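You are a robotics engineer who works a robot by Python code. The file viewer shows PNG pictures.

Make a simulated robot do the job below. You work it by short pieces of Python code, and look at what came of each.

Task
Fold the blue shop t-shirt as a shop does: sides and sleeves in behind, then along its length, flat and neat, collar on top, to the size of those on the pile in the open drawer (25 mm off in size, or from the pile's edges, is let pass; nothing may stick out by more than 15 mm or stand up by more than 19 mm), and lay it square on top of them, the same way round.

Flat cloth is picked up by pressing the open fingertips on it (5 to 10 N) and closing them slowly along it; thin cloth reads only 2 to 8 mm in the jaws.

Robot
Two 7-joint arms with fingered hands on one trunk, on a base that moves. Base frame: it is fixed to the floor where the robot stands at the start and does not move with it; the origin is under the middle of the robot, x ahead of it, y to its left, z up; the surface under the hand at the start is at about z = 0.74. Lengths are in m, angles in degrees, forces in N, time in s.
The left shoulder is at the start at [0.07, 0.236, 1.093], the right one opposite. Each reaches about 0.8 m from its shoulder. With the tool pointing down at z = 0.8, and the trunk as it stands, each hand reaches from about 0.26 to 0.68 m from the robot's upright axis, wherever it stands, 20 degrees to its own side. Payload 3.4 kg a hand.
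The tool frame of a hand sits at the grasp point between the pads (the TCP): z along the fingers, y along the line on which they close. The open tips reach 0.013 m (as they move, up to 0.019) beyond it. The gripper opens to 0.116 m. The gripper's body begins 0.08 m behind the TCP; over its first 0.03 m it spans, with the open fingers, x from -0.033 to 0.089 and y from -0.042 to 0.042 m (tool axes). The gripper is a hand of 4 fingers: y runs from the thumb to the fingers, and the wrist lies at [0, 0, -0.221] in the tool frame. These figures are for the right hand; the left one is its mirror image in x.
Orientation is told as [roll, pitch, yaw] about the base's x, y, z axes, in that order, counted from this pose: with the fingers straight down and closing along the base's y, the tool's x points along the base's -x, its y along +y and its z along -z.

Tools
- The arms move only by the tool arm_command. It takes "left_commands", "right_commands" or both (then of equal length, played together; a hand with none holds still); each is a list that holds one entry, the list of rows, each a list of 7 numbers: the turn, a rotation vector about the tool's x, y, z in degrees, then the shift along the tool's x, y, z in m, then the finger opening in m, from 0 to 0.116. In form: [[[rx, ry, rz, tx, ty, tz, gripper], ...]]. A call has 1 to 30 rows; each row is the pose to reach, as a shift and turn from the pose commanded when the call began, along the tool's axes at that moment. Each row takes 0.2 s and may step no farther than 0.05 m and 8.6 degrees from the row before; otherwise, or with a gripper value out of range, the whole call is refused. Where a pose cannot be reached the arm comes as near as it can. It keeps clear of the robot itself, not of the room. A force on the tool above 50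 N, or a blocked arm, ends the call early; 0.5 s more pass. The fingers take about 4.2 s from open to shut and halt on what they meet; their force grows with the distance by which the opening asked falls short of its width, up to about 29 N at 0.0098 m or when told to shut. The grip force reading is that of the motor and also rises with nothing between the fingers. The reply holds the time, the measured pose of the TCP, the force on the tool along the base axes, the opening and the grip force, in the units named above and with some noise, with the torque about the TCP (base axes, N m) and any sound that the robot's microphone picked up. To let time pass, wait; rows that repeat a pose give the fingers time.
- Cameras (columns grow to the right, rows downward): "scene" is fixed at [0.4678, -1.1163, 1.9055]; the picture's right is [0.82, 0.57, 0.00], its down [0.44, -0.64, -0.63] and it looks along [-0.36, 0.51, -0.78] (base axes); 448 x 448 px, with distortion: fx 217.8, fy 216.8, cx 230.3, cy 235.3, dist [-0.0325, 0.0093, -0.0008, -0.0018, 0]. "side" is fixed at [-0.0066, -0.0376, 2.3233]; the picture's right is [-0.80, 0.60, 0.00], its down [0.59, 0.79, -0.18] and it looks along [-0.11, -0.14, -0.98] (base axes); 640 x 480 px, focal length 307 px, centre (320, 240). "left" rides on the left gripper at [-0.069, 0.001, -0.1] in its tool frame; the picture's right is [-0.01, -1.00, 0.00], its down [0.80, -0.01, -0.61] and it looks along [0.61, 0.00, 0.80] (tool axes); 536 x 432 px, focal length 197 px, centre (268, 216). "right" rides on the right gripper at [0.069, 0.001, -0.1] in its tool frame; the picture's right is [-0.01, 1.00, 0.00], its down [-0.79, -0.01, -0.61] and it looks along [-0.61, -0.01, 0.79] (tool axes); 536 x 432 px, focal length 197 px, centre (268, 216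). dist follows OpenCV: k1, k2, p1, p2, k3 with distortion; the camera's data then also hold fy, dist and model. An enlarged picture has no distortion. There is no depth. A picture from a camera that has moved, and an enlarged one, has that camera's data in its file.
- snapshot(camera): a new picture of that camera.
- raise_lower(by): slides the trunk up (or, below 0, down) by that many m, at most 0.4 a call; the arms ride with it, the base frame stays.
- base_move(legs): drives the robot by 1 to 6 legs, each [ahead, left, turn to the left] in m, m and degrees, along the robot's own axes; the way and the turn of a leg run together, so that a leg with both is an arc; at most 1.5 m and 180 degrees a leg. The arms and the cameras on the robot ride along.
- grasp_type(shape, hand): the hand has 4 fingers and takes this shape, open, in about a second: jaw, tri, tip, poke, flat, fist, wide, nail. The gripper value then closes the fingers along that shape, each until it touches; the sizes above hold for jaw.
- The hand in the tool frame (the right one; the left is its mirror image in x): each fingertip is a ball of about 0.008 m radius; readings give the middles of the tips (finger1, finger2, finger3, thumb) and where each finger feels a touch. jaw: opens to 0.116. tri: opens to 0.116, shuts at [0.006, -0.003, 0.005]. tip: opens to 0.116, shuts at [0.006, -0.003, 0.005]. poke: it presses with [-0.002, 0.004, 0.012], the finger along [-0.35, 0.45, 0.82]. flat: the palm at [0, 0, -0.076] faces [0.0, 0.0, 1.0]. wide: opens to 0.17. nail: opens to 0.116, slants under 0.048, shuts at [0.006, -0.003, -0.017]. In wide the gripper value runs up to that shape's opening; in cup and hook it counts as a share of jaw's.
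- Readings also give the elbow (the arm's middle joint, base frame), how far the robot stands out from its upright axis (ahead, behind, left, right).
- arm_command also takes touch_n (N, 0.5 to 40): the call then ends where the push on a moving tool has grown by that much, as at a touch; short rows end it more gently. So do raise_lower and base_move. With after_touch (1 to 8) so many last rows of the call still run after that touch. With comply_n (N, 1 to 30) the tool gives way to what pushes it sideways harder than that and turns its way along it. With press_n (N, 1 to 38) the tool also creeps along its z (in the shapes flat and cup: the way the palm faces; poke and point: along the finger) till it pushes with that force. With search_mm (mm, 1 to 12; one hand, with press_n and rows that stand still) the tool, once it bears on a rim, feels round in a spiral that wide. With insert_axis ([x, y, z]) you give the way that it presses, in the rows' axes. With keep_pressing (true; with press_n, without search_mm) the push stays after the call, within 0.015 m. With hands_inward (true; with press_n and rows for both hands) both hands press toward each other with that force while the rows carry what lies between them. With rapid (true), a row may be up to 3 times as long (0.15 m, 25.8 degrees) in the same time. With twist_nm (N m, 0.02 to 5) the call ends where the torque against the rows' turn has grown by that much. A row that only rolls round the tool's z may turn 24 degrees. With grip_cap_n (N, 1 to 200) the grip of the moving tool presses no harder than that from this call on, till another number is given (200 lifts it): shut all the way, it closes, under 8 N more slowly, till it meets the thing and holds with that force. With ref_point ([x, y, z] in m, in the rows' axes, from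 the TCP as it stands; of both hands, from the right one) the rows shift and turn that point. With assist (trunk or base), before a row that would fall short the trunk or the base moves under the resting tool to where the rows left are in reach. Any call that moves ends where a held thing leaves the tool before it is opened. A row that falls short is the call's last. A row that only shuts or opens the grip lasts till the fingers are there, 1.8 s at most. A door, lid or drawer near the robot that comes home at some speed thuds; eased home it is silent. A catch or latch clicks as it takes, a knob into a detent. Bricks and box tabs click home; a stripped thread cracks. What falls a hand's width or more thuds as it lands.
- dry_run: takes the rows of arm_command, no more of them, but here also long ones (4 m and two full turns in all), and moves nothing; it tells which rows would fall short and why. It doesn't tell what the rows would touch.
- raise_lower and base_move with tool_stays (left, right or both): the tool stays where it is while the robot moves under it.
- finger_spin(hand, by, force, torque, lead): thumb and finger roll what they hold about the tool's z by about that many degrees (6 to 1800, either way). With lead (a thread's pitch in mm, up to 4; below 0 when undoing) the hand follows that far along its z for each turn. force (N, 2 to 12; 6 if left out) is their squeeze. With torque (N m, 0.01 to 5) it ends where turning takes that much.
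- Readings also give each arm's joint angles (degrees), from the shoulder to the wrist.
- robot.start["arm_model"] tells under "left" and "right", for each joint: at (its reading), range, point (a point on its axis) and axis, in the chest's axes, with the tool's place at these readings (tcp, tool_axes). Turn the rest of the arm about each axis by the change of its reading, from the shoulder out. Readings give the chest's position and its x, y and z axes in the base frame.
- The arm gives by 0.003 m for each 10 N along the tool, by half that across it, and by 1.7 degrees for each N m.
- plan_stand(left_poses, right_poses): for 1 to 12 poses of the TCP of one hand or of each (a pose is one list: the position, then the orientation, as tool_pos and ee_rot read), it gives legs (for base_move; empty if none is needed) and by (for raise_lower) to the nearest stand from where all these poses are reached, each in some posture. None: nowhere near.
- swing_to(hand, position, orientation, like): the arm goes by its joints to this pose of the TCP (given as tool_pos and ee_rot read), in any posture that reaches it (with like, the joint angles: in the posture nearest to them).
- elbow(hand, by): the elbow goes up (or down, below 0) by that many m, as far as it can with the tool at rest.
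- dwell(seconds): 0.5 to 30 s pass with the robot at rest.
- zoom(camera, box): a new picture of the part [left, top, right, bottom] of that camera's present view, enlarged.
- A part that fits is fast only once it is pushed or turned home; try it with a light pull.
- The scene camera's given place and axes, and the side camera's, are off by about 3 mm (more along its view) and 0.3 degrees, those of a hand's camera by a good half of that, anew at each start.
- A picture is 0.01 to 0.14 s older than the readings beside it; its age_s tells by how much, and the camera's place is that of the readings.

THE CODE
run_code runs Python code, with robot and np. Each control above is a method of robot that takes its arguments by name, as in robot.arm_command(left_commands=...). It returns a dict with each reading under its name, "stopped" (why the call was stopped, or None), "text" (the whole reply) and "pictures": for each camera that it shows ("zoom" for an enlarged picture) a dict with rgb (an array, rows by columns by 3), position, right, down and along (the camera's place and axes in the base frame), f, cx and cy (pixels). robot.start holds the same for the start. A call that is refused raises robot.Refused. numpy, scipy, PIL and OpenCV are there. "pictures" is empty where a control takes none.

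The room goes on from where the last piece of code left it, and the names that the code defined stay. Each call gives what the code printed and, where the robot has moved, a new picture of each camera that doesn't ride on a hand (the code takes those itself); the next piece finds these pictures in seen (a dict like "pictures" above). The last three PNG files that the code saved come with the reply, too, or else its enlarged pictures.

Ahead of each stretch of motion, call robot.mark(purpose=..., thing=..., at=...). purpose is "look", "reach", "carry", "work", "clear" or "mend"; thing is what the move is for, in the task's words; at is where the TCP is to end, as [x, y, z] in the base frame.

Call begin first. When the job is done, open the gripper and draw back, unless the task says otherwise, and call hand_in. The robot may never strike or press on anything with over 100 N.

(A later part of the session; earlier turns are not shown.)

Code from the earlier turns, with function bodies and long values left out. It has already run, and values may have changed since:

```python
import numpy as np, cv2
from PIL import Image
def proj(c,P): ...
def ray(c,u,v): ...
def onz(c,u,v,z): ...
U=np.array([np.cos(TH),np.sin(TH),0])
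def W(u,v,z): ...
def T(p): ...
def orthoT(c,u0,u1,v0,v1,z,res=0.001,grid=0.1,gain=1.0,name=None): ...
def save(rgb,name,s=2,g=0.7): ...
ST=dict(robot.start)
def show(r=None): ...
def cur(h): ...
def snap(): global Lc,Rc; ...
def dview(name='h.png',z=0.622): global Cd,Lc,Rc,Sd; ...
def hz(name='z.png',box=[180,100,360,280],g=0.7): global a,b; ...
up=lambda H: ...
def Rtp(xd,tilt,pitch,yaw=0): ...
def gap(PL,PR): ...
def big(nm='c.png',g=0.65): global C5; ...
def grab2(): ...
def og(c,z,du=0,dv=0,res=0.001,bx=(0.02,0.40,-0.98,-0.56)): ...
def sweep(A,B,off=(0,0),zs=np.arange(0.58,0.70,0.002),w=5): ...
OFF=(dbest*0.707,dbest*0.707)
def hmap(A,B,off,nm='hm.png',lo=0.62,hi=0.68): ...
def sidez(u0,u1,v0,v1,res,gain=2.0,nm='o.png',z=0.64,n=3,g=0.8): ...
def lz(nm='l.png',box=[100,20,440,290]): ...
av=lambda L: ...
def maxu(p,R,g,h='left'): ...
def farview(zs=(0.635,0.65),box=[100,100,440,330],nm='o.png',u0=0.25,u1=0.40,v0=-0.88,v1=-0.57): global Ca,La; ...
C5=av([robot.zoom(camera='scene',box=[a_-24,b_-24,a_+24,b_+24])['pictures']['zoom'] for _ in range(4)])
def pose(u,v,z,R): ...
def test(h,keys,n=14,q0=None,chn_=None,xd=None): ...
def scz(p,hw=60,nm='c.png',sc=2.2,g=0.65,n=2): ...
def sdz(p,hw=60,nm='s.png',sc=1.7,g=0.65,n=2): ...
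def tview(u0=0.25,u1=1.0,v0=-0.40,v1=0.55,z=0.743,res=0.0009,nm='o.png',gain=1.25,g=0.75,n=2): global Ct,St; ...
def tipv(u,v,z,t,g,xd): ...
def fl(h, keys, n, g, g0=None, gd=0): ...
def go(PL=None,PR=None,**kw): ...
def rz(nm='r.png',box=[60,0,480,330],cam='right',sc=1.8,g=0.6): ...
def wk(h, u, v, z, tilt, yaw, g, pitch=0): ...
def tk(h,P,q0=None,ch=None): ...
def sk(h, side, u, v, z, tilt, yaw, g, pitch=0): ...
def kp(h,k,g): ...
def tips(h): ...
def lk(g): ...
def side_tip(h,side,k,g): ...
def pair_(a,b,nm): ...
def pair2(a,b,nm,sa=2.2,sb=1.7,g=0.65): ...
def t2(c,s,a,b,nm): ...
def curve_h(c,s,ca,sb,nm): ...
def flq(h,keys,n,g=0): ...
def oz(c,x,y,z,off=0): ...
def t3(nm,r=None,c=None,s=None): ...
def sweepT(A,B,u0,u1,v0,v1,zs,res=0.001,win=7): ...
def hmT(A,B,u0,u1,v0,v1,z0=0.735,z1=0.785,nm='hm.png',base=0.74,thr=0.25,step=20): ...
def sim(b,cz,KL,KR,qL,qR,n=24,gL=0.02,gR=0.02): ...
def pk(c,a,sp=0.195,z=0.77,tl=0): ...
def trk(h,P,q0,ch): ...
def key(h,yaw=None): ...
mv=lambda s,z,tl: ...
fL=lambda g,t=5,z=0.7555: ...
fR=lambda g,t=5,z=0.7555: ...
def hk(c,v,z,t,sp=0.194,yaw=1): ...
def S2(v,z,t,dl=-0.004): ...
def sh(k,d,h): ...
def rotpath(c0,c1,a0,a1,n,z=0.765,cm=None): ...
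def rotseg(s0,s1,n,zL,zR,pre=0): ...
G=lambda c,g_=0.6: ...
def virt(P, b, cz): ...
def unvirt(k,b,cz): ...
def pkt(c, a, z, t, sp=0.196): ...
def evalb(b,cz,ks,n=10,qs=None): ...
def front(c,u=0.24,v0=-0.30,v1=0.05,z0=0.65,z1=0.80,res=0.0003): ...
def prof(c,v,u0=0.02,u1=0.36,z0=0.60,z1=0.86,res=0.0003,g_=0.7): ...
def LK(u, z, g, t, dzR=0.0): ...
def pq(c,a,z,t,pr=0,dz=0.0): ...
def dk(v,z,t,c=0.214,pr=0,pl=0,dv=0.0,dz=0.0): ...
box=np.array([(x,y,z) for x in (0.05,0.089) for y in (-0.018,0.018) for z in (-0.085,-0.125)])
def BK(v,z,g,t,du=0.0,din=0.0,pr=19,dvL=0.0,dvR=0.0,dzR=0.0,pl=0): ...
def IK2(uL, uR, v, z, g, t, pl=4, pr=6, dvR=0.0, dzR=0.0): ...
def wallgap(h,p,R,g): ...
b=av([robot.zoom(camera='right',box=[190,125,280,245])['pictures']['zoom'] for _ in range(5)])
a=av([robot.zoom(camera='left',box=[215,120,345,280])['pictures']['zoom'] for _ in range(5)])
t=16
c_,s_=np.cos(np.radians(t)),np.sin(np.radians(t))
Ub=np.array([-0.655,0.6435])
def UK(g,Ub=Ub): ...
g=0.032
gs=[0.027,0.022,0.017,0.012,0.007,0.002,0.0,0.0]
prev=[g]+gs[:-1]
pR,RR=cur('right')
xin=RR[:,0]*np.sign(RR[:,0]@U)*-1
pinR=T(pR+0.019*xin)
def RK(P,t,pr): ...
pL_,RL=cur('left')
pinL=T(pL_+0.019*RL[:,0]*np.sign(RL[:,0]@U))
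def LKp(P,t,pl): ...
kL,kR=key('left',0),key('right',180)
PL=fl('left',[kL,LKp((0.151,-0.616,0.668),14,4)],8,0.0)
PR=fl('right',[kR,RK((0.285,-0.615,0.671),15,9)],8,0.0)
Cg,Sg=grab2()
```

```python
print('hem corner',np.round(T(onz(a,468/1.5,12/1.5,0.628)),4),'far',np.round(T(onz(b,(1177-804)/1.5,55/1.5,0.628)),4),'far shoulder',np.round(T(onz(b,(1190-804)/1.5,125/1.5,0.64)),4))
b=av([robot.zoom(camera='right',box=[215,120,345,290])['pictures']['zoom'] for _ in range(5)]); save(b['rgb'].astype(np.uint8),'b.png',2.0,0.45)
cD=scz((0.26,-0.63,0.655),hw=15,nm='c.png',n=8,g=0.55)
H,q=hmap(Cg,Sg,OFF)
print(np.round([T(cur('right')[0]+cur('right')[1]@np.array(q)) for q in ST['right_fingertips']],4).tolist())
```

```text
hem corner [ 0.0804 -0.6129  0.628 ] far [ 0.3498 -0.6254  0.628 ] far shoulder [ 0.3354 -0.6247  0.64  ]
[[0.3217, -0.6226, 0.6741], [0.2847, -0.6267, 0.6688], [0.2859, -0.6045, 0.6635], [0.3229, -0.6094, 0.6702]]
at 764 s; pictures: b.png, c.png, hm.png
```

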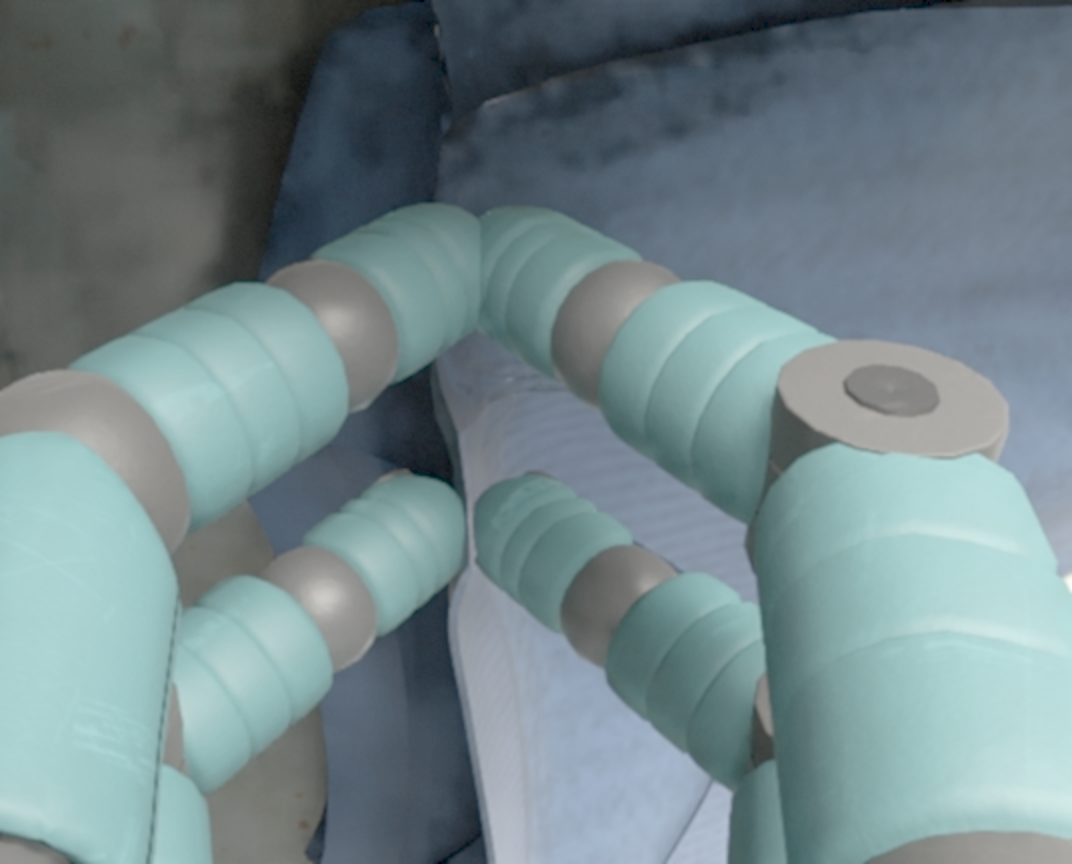

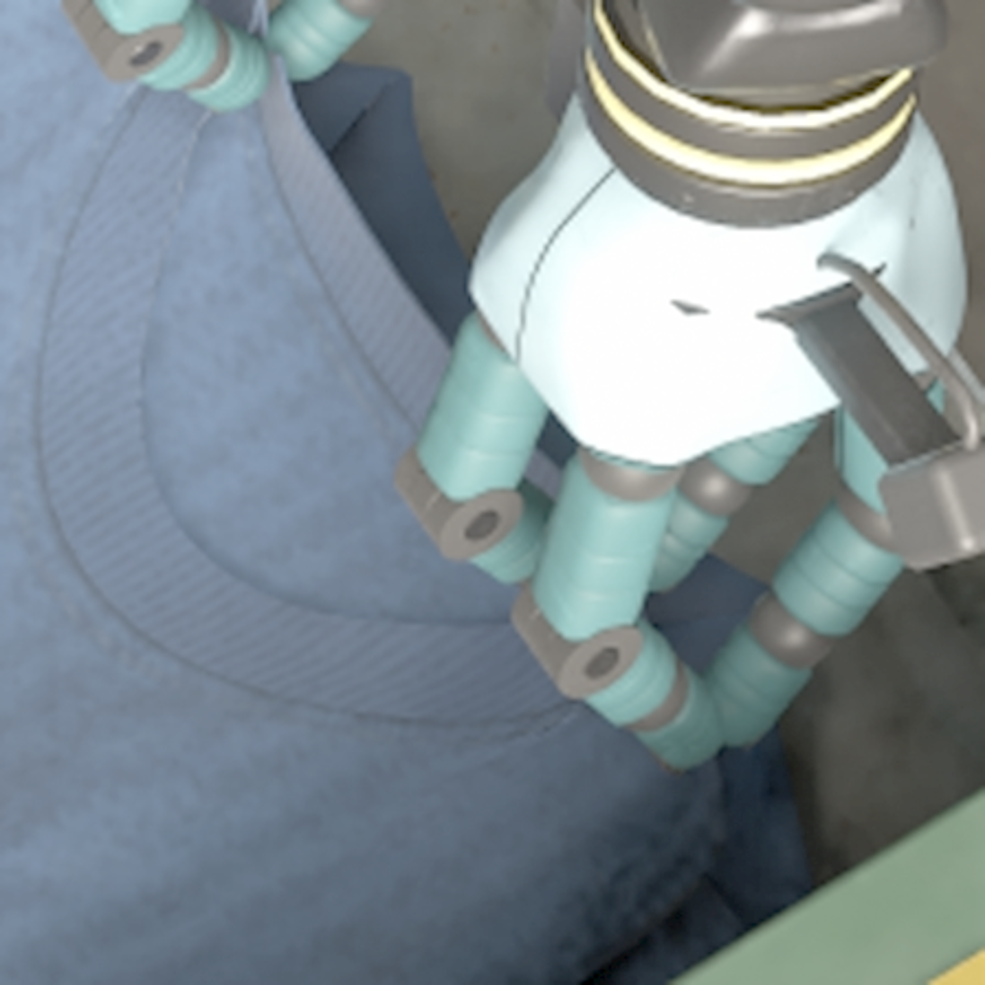

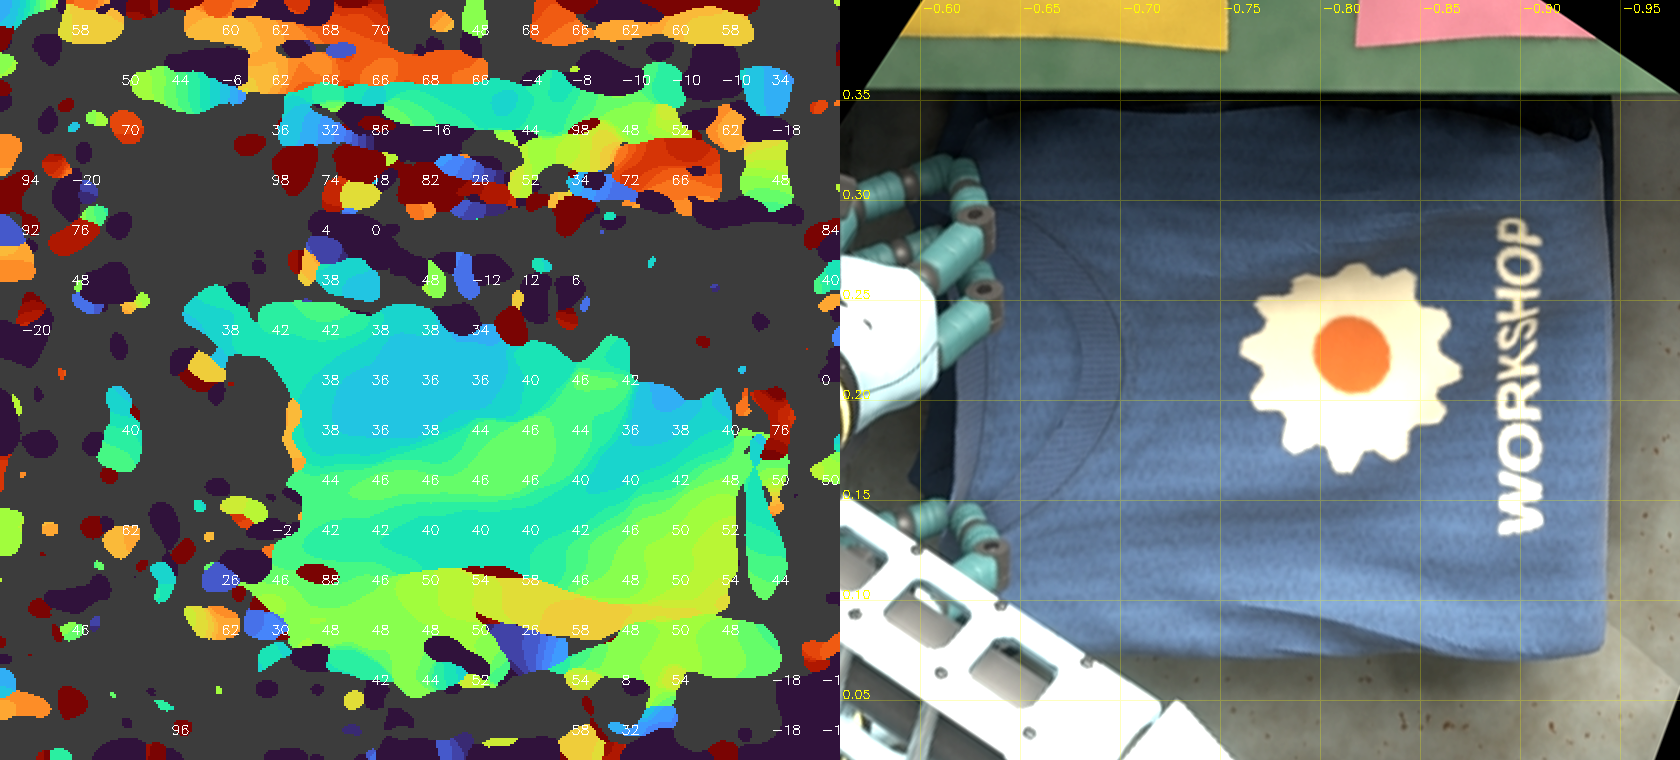

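```python
import inspect
show()
```

```text
t 758.2 stopped stopped in row 8 (right hand): the held thing left the tool; the commanded pose is now the measured one base [-0.207 -0.618  1.9  ] chest z 1.0183 out [0.59, 0.26, 0.34, 0.3]
left T [ 0.1325 -0.6173  0.6691] rot [14.1, -4.2, 158.8] F [ 0.1  0.3 -0.6] w 0.0099 gf 15.2 elb [ 0.116 -0.33   1.078] q [ 107.   13. -131.  112.  100.  -36.   -5.]
right T [ 0.3032 -0.616   0.6735] rot [15.6, 8.6, 158.5] F [-0.2 -0.2  0.2] w 0.004 gf 0.0 elb [ 0.14  -0.814  0.988] q [  86.    0. -110.   67. -100.   82.  -16.]
at 764 s; pictures: none, as the robot has not moved
```

```python
dview(z=0.645); hz('z.png'); big()
```

```text
at 769 s; pictures: h.png, z.png, c.png
```

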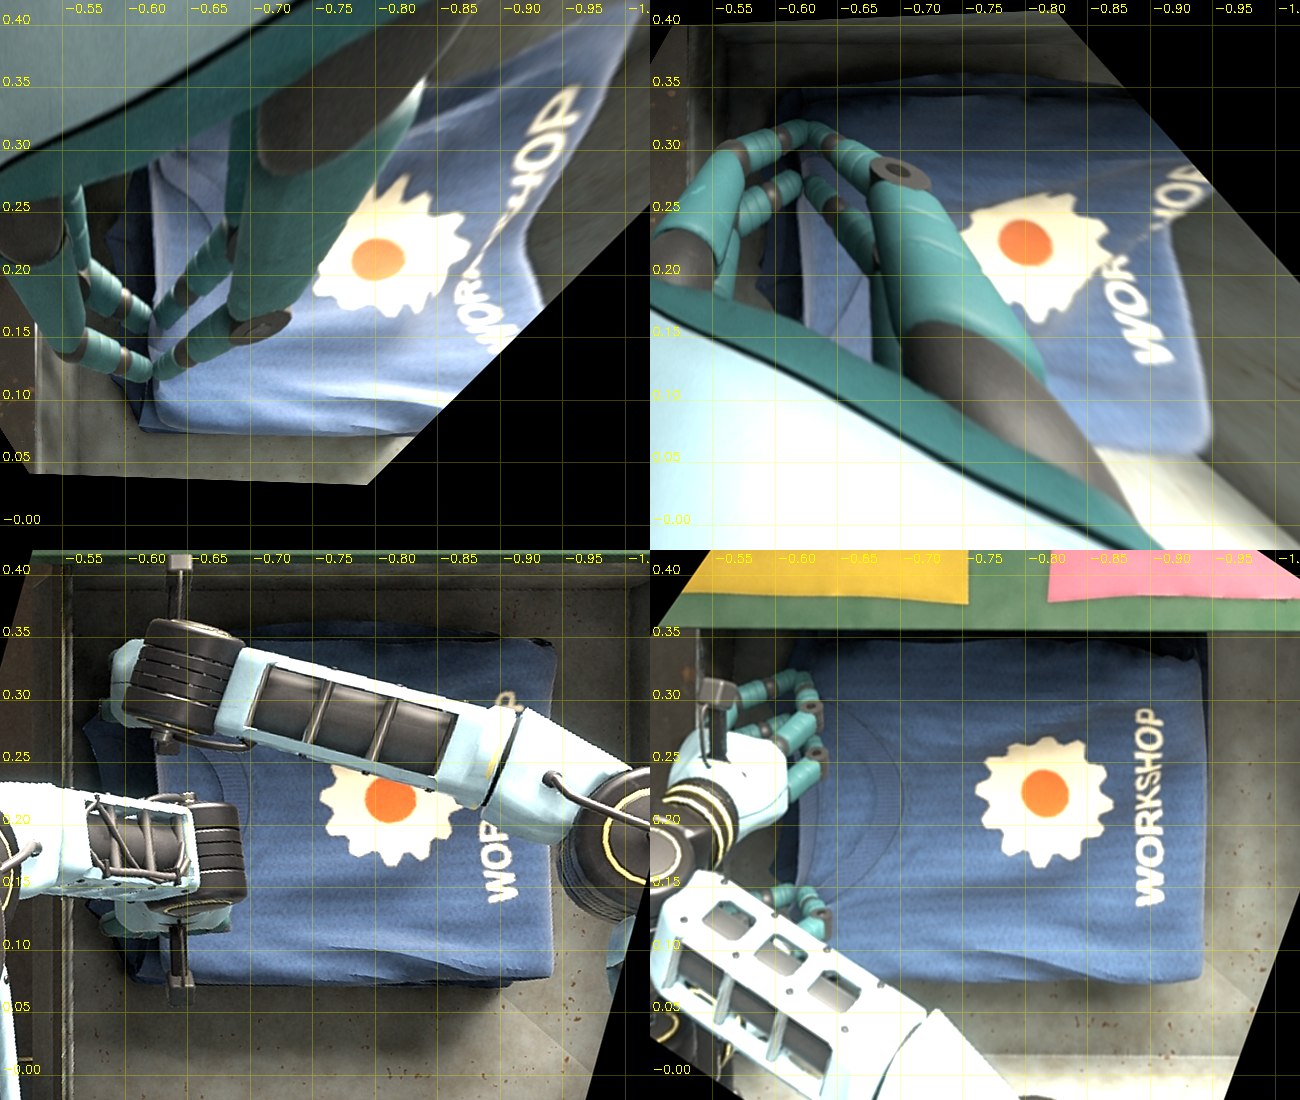

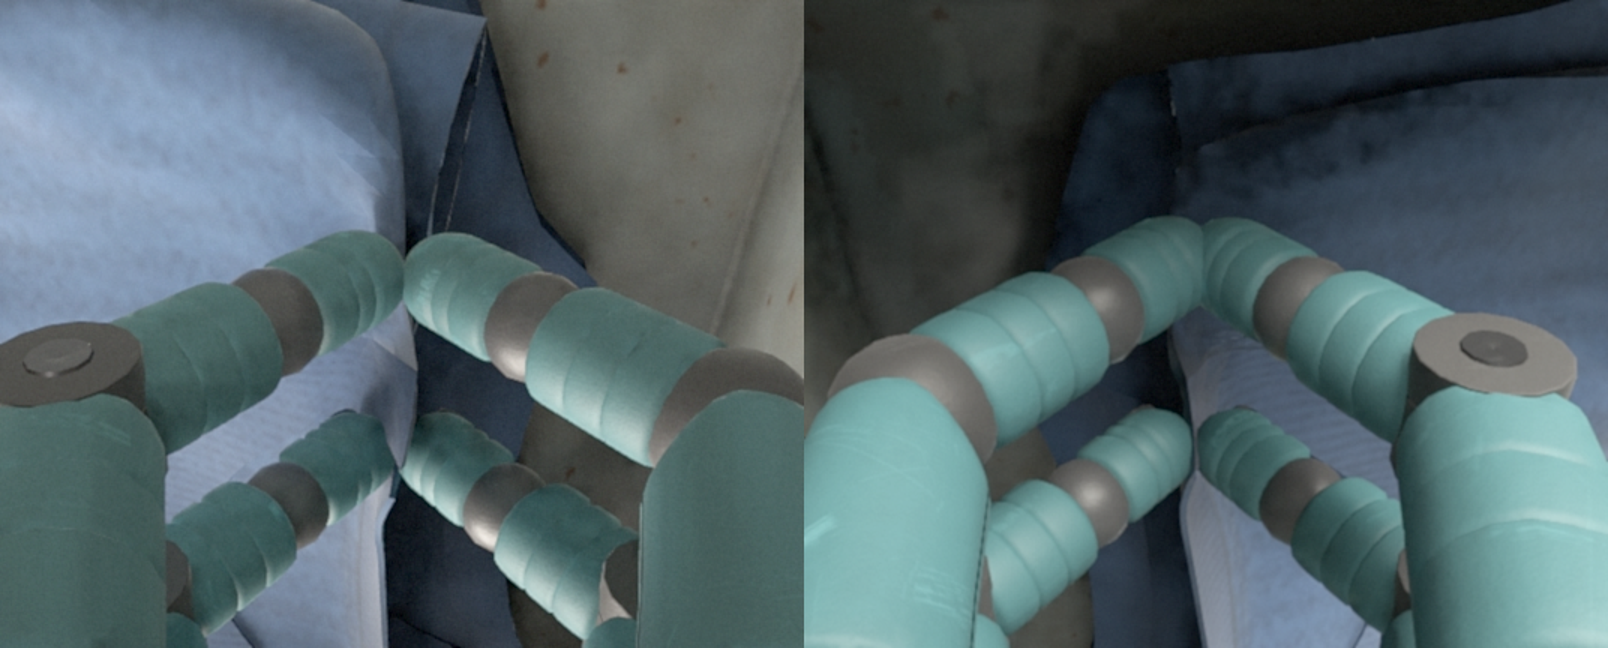

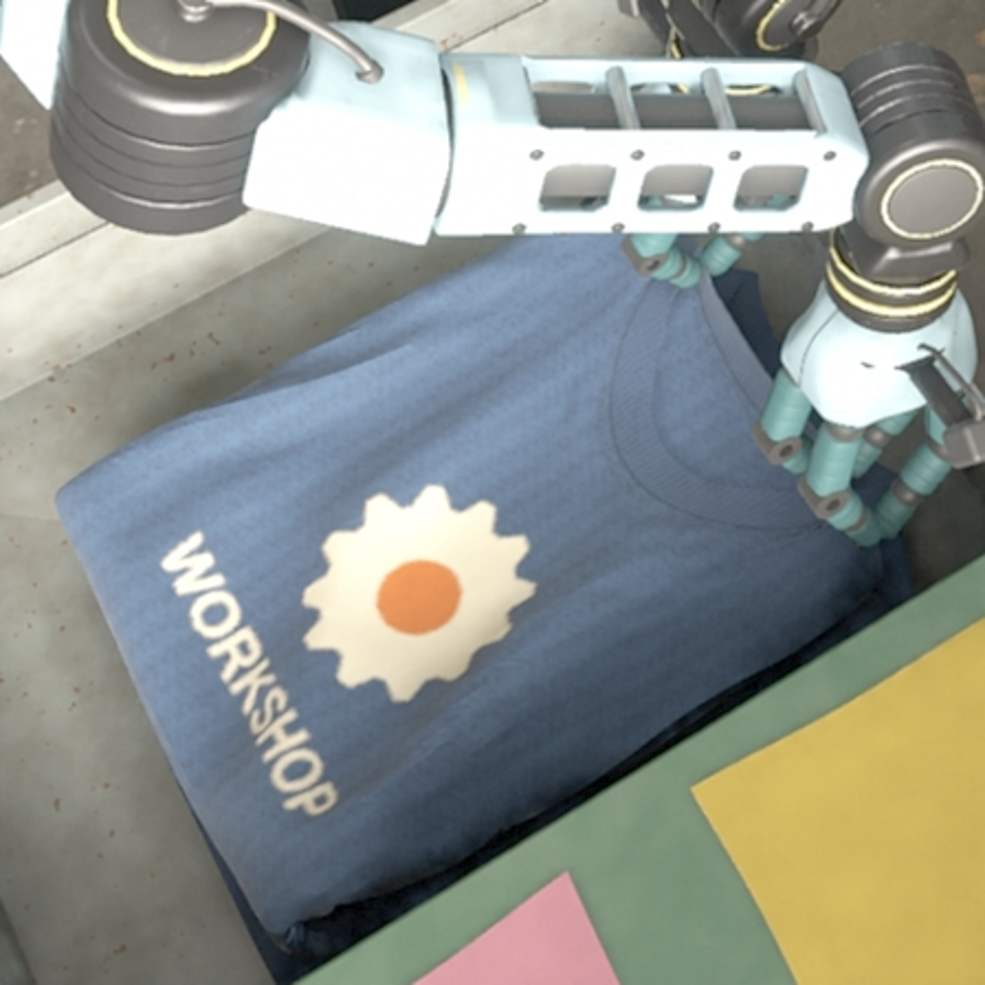

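```python
pl_=proj(Lc,W(0.28,-0.617,0.655)); pr_=proj(Rc,W(0.28,-0.617,0.655)); print(pl_,pr_)
a=robot.zoom(camera='left',box=[int(pl_[0])-60,int(pl_[1])-70,int(pl_[0])+60,int(pl_[1])+50])['pictures']['zoom']
b=robot.zoom(camera='right',box=[int(pr_[0])-60,int(pr_[1])-60,int(pr_[0])+60,int(pr_[1])+60])['pictures']['zoom']
print(a['rgb'].shape,b['rgb'].shape)
save(np.hstack([a['rgb'],b['rgb']]),'z.png',1.8,0.7)
```

```text
[267.4451 316.4532] [263.9486 223.1462]
(432, 536, 3) (432, 536, 3)
at 769 s; pictures: z.png
```

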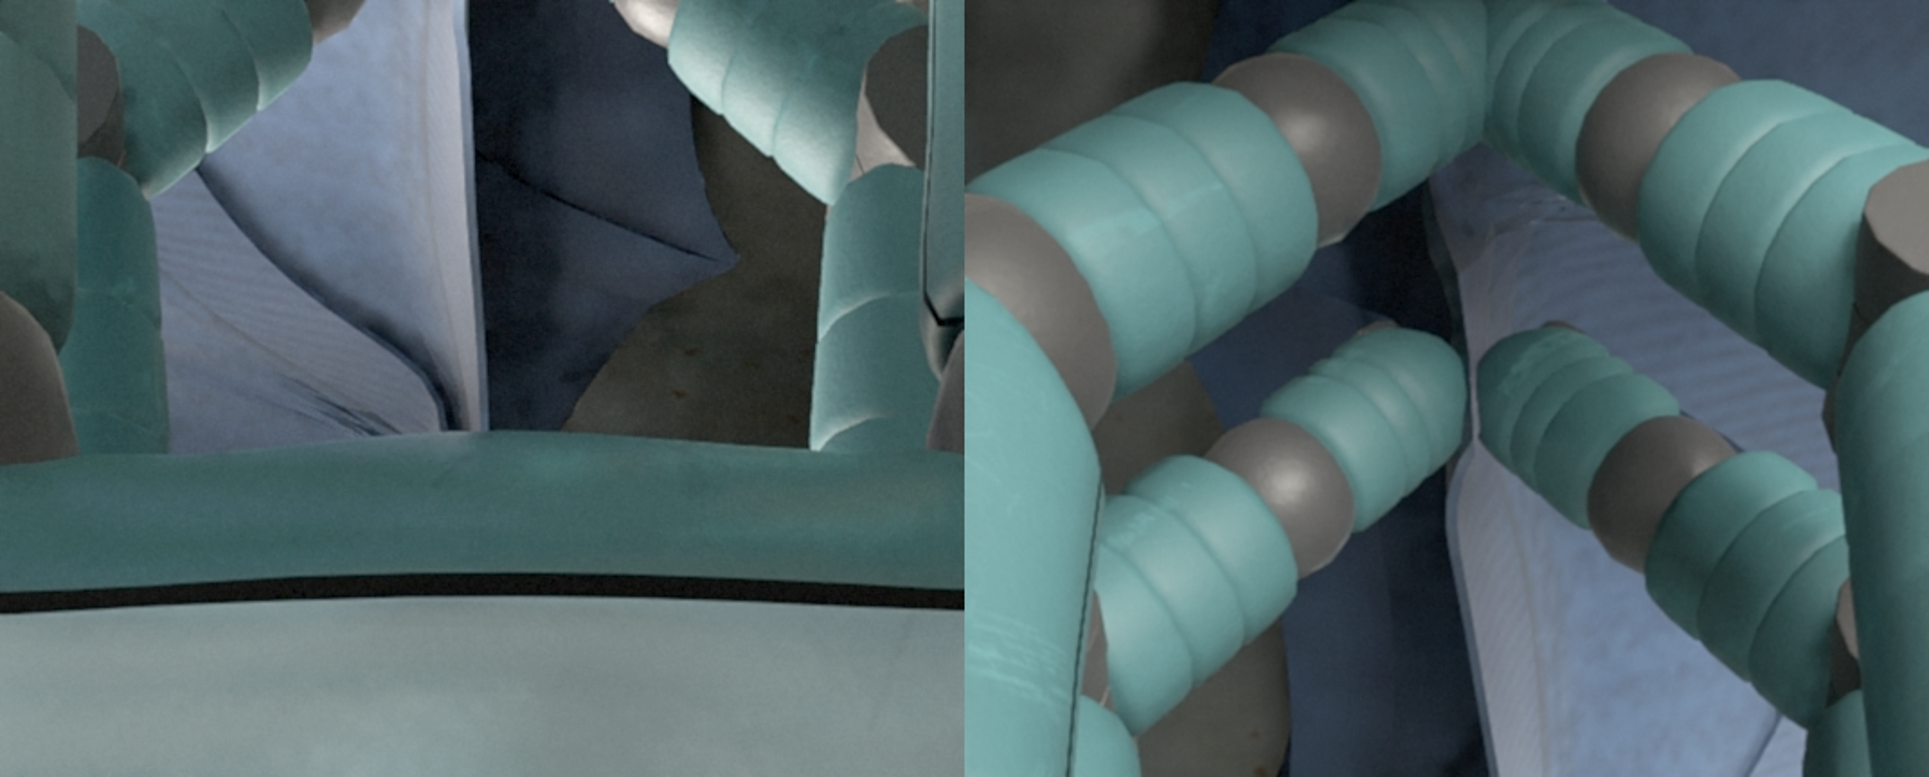

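```python
def plane_of(c,p1,p2):
    o,d1=ray(c,*p1); _,d2=ray(c,*p2); n=np.cross(d1,d2); return o,n/np.linalg.norm(n)
def onplane(c,u,v,pl):
    o,d=ray(c,u,v); return o+d*((pl[0]-o)@pl[1])/(d@pl[1])
plL=plane_of(a,(467/1.8,60/1.8),(486/1.8,420/1.8))
plR=plane_of(b,((1447-965)/1.8,490/1.8),((1490-965)/1.8,770/1.8))
for p in [(703,283),(735,338),(774,398)]:
    print(np.round(T(onplane(C5,p[0]/2.2,p[1]/2.2,plL)),4),np.round(T(onplane(C5,p[0]/2.2,p[1]/2.2,plR)),4))
for z in (0.645,0.65,0.655,0.66,0.665):
    print(z,[np.round(T(onz(b,(x-965)/1.8,y/1.8,z)),4) for x,y in [(1447,490),(1460,300),(1425,190),(1490,240)]])
print(key('left',0),key('right',180))
print({k:v for k,v in ST.items() if 'finger' in k or 'touch' in k or 'tips' in k})
```

```text
[ 0.1605 -0.6229  0.6577] [ 0.1585 -0.6222  0.6541]
[ 0.1924 -0.6235  0.6496] [ 0.1889 -0.6221  0.6427]
[ 0.2294 -0.623   0.644 ] [ 0.2249 -0.6211  0.6346]
0.645 [array([ 0.2588, -0.6174,  0.645 ]), array([ 0.2863, -0.6208,  0.645 ]), array([ 0.3012, -0.6175,  0.645 ]), array([ 0.2936, -0.625 ,  0.645 ])]
0.65 [array([ 0.2624, -0.6163,  0.65  ]), array([ 0.2889, -0.6197,  0.65  ]), array([ 0.3033, -0.6165,  0.65  ]), array([ 0.296 , -0.6237,  0.65  ])]
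0.655 [array([ 0.2661, -0.6153,  0.655 ]), array([ 0.2915, -0.6185,  0.655 ]), array([ 0.3054, -0.6155,  0.655 ]), array([ 0.2983, -0.6224,  0.655 ])]
0.66 [array([ 0.2697, -0.6143,  0.66  ]), array([ 0.2942, -0.6174,  0.66  ]), array([ 0.3074, -0.6144,  0.66  ]), array([ 0.3007, -0.6211,  0.66  ])]
0.665 [array([ 0.2733, -0.6133,  0.665 ]), array([ 0.2968, -0.6162,  0.665 ]), array([ 0.3095, -0.6134,  0.665 ]), array([ 0.303 , -0.6198,  0.665 ])]
(np.float64(0.13250001621318408), np.float64(-0.6173388661857488), np.float64(0.6691), np.float64(14.1000000002631), np.float64(4.200000000099324), np.float64(0.09999999962110451)) (np.float64(0.3031904418258362), np.float64(-0.6160471215625102), np.float64(0.6735), np.float64(-15.600000000002249), np.float64(8.599999999997715), np.float64(179.80000000003542))
{'left_fingertips': [[-0.0194, 0.0071, 0.0016], [0.0191, 0.0076, 0.0015], [0.019, -0.0077, 0.0032], [-0.0175, -0.0078, 0.0018]], 'right_fingertips': [[0.0184, 0.0057, 0.0038], [-0.0189, 0.0098, 0.0047], [-0.0186, -0.013, 0.0039], [0.019, -0.0081, 0.0042]], 'left_touch': [[-0.0195, 0.0301, 0.0125], [0.017, 0.0305, 0.0122], None, None]}
at 769 s; pictures: none, as the robot has not moved
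```

```python
def RU(P,t,pr,g):
    # right-hand key from the centre of the INNER UPPER (-v) fingertip ball
    R=Rtp(-1,-t,pr,180); x=R[:,0]*np.sign(R[:,0]@U)*-1
    return sk('right',1,*T(W(*P)-0.019*x),-t,180,g,pitch=pr)
def balls(h,k,g):
    R=Rtp(1 if h=='left' else -1,*k[3:6]); p=W(*k[:3])
    return np.round(sorted([T(p+R[:,0]*sx*0.019+R[:,1]*sy*(g/2+0.008)+R[:,2]*0.005).tolist() for sx in (1,-1) for sy in (1,-1)]),4)
k0=key('right',180); print(balls('right',k0,0.0))
k1=RU((0.281,-0.640,0.662),16,8,0.032); print(np.round(k1,4)); print(balls('right',k1,0.032))
k2=RU((0.281,-0.640,0.644),16,8,0.032); print(balls('right',k2,0.032))
print([wallgap('right',*kp('right',k,0.032)) for k in (k1,k2)])
print(box)
```

```text
[[ 0.2848 -0.625   0.668 ]
 [ 0.2855 -0.6096  0.6638]
 [ 0.3223 -0.6252  0.6737]
 [ 0.323  -0.6098  0.6695]]
[  0.3001  -0.6156   0.6629 -16.       8.     180.    ]
[[ 0.281  -0.64    0.662 ]
 [ 0.2828 -0.5939  0.6489]
 [ 0.3186 -0.64    0.6673]
 [ 0.3205 -0.5939  0.6542]]
[[ 0.281  -0.64    0.644 ]
 [ 0.2828 -0.5939  0.6309]
 [ 0.3186 -0.64    0.6493]
 [ 0.3205 -0.5939  0.6362]]
[np.float64(-0.0013), np.float64(-0.0014)]
[[ 0.05  -0.018 -0.085]
 [ 0.05  -0.018 -0.125]
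 [ 0.05   0.018 -0.085]
 [ 0.05   0.018 -0.125]
 [ 0.089 -0.018 -0.085]
 [ 0.089 -0.018 -0.125]
 [ 0.089  0.018 -0.085]
 [ 0.089  0.018 -0.125]]
at 769 s; pictures: none, as the robot has not moved
```

```python
for t in (6,8,10,12,14):
    for g in (0.022,0.026,0.030):
        k=RU((0.281,-0.639,0.644),t,8,g); print(t,g,wallgap('right',*kp('right',k,g)),balls('right',k,g)[1])
print('pull end')
for t in (4,8,12):
    for v in (-0.60,-0.595,-0.59):
        k=RK((0.28,v,0.668),t,8); kl=LKp((0.15,v,0.668),t,4); print(t,v,wallgap('right',*kp('right',k,0.002)),wallgap('left',*kp('left',kl,0.002)))
```

```text
6 0.022 0.009 [ 0.2816 -0.6012  0.6401]
6 0.026 0.0062 [ 0.2816 -0.5972  0.6397]
6 0.03 0.0033 [ 0.2817 -0.5933  0.6392]
8 0.022 0.008 [ 0.2817 -0.6014  0.6388]
8 0.026 0.0051 [ 0.2818 -0.5974  0.6382]
8 0.03 0.0023 [ 0.2819 -0.5934  0.6377]
10 0.022 0.007 [ 0.2819 -0.6016  0.6375]
10 0.026 0.0042 [ 0.282  -0.5976  0.6368]
10 0.03 0.0013 [ 0.2821 -0.5937  0.6361]
12 0.022 0.0061 [ 0.2821 -0.6018  0.6362]
12 0.026 0.0033 [ 0.2822 -0.5979  0.6354]
12 0.03 0.0004 [ 0.2823 -0.594   0.6345]
14 0.022 0.0054 [ 0.2823 -0.6021  0.6349]
14 0.026 0.0025 [ 0.2824 -0.5982  0.6339]
14 0.03 -0.0003 [ 0.2825 -0.5944  0.633 ]
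pull end
4 -0.6 0.0059 0.006
4 -0.595 0.0022 0.0024
4 -0.59 -0.0003 -0.0001
8 -0.6 0.0026 0.0028
8 -0.595 -0.0006 -0.0005
8 -0.59 -0.0032 -0.0031
12 -0.6 -0.0009 -0.0008
12 -0.595 -0.0033 -0.0033
12 -0.59 -0.0061 -0.006
at 769 s; pictures: none, as the robot has not moved
```

```python
k0=key('right',180); k1=RU((0.281,-0.639,0.660),12,8,0.026); k2=RU((0.281,-0.639,0.644),12,8,0.026)
robot.mark(purpose='mend',thing='blue shop t-shirt',at=[float(x) for x in W(*k2[:3])])
km=RU((0.281,-0.639,0.653),12,8,0.026)
PR=fl('right',[k0,k1,km],7,0.026,g0=0.006)
print([wallgap('right',*p) for p in PR])
r=go(None,PR)
hz('z.png',box=[170,110,370,310])
```

```text
[np.float64(0.0073), np.float64(0.0066), np.float64(0.0055), np.float64(0.0042), np.float64(0.0035), np.float64(0.0033), np.float64(0.0033)]
t 770.7 stopped None base [-0.207 -0.618  1.9  ] chest z 1.0183 out [0.59, 0.26, 0.34, 0.3]
left T [ 0.1324 -0.6173  0.669 ] rot [14.0, -4.2, 158.8] F [ 0.3 -0.1 -0.8] w 0.0099 gf 15.0 elb [ 0.116 -0.33   1.078] q [ 107.   12. -131.  112.  100.  -36.   -4.]
right T [ 0.2996 -0.6172  0.6562] rot [11.8, 8.0, 158.6] F [-0.  -0.2  0.3] w 0.0267 gf 0.0 elb [ 0.141 -0.829  0.98 ] q [  84.    3. -110.   70. -101.   78.  -16.]
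at 771 s; pictures: scene, side, z.png
```

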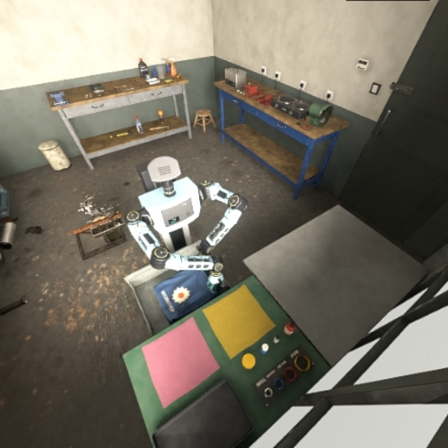

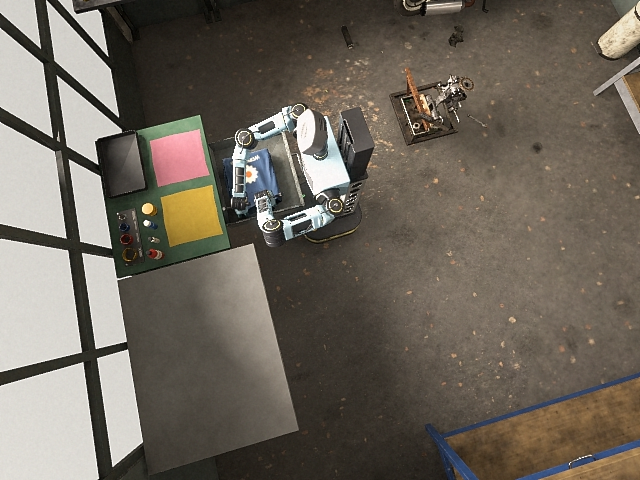

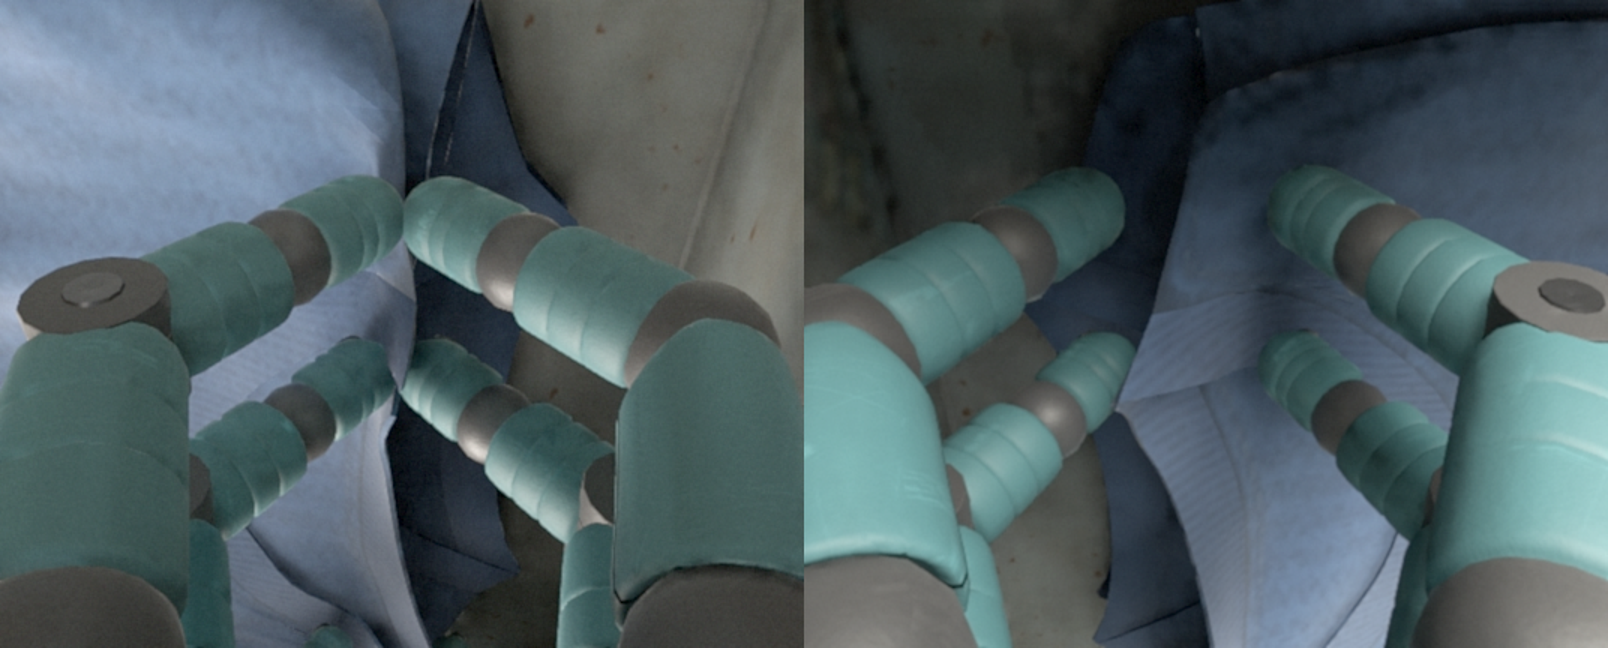

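```python
P=(0.280,-0.638,0.647)
PR=[kp('right',RU((0.2805,-0.6385,0.650),12,8,0.026),0.026),kp('right',RU(P,12,8,0.026),0.026)]
for g in (0.021,0.016,0.011,0.006,0.002): PR.append(kp('right',RU(P,12,8,g),g))
PR+= [kp('right',RU(P,12,8,0.002),0.0)]*2
r=go(None,PR,grip_cap_n=15)
print(ST['right_fingertips'],ST.get('right_touch'))
hz('z.png',box=[170,110,370,310])
```

```text
t 773.4 stopped None base [-0.207 -0.618  1.9  ] chest z 1.0183 out [0.59, 0.26, 0.34, 0.31]
left T [ 0.1324 -0.6173  0.669 ] rot [14.0, -4.2, 158.8] F [ 0.   0.2 -0.7] w 0.0099 gf 14.9 elb [ 0.116 -0.33   1.078] q [ 107.   13. -131.  112.  100.  -36.   -4.]
right T [ 0.2984 -0.6284  0.6528] rot [11.8, 8.0, 158.6] F [ 0.3 -0.7  0.2] w 0.0 gf 15.3 elb [ 0.141 -0.839  0.98 ] q [  84.    5. -110.   72. -101.   77.  -16.]
[[0.0191, 0.0062, 0.0054], [-0.0189, 0.008, 0.0057], [-0.0193, -0.0081, 0.006], [0.0185, -0.0038, 0.0046]] None
at 774 s; pictures: scene, side, z.png
```

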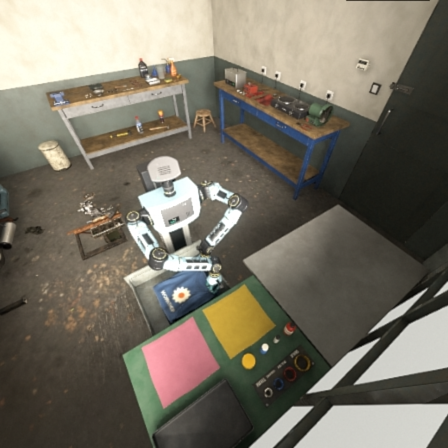

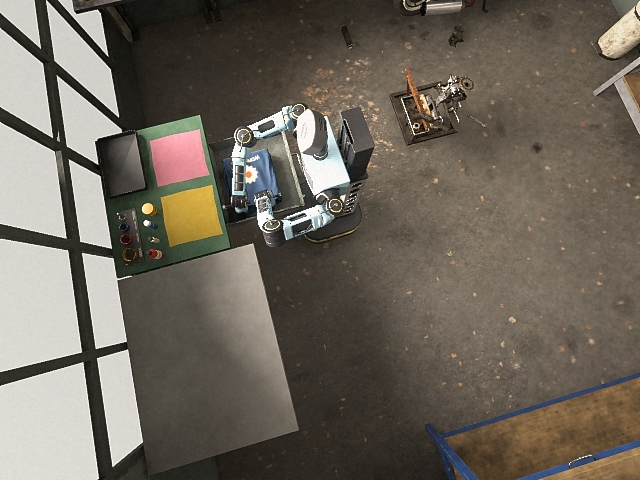

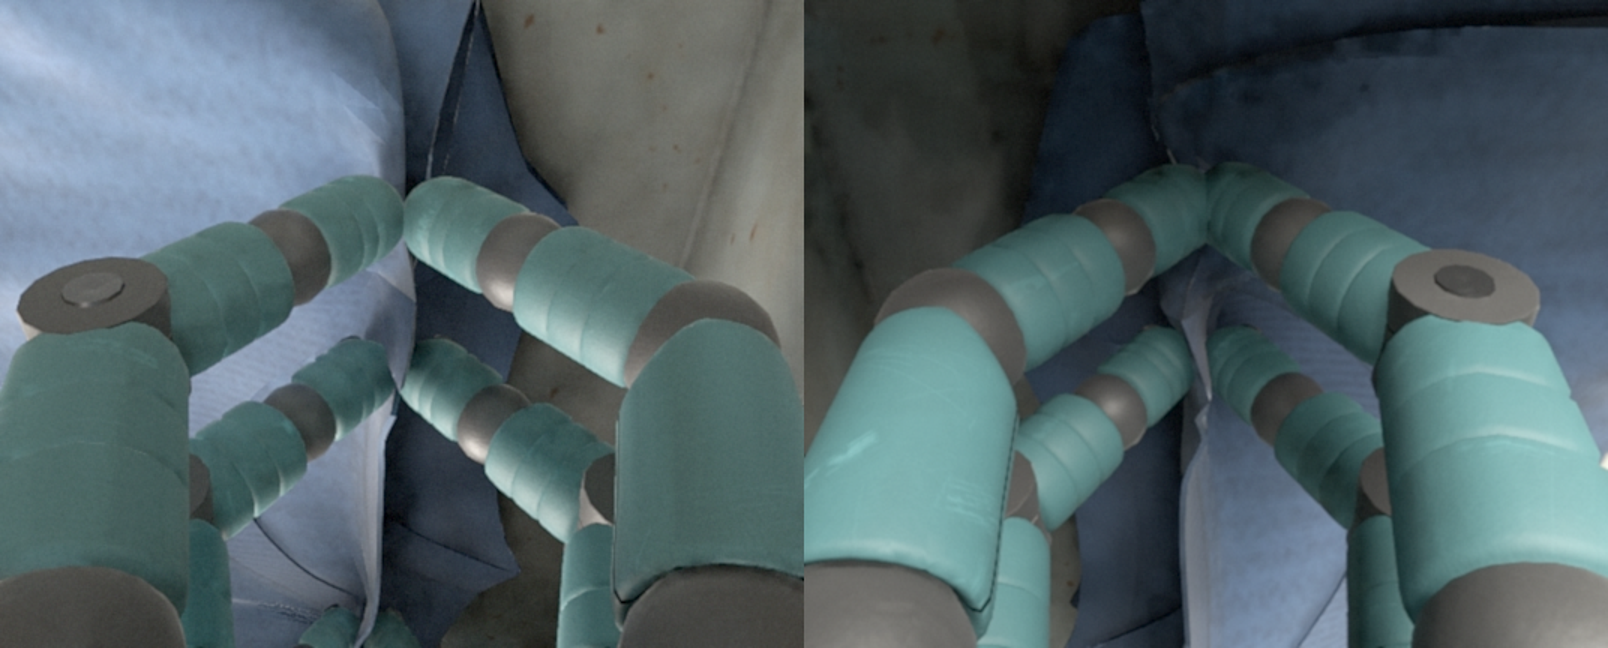

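```python
k0=key('right',180); kl=key('left',0)
print(balls('left',kl,0.002),balls('right',k0,0.002))
k1=RK((0.280,-0.613,0.664),10,8)
robot.mark(purpose='work',thing='blue shop t-shirt',at=[float(x) for x in W(*k1[:3])])
PR=fl('right',[k0,k1],8,0.0)
print([wallgap('right',*p) for p in PR][-1])
r=go(None,PR,grip_cap_n=15)
print(ST['right_fingertips'],ST.get('right_touch'))
hz('z.png',box=[170,110,370,310]); big()
```

```text
[[ 0.1129 -0.6098  0.6634]
 [ 0.1132 -0.6273  0.6677]
 [ 0.1508 -0.6097  0.6606]
 [ 0.1511 -0.6272  0.6649]] [[ 0.28   -0.6382  0.6471]
 [ 0.2805 -0.6206  0.6435]
 [ 0.3176 -0.6383  0.6524]
 [ 0.3181 -0.6207  0.6488]]
0.0072
t 776.0 stopped None base [-0.207 -0.618  1.9  ] chest z 1.0183 out [0.59, 0.26, 0.34, 0.3]
left T [ 0.1323 -0.6172  0.669 ] rot [14.0, -4.2, 158.8] F [ 0.3  0.3 -0.8] w 0.0099 gf 15.2 elb [ 0.116 -0.33   1.078] q [ 107.   13. -131.  112.  100.  -36.   -4.]
right T [ 0.2989 -0.613   0.6666] rot [10.4, 8.2, 158.9] F [ 0.6 -2.   0.3] w 0.0 gf 15.0 elb [ 0.142 -0.833  0.985] q [  85.    4. -109.   72. -100.   78.  -16.]
[[0.0191, 0.0062, 0.0054], [-0.0189, 0.008, 0.0057], [-0.0193, -0.0081, 0.006], [0.0185, -0.0038, 0.0046]] None
at 777 s; pictures: scene, side, z.png, c.png
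```

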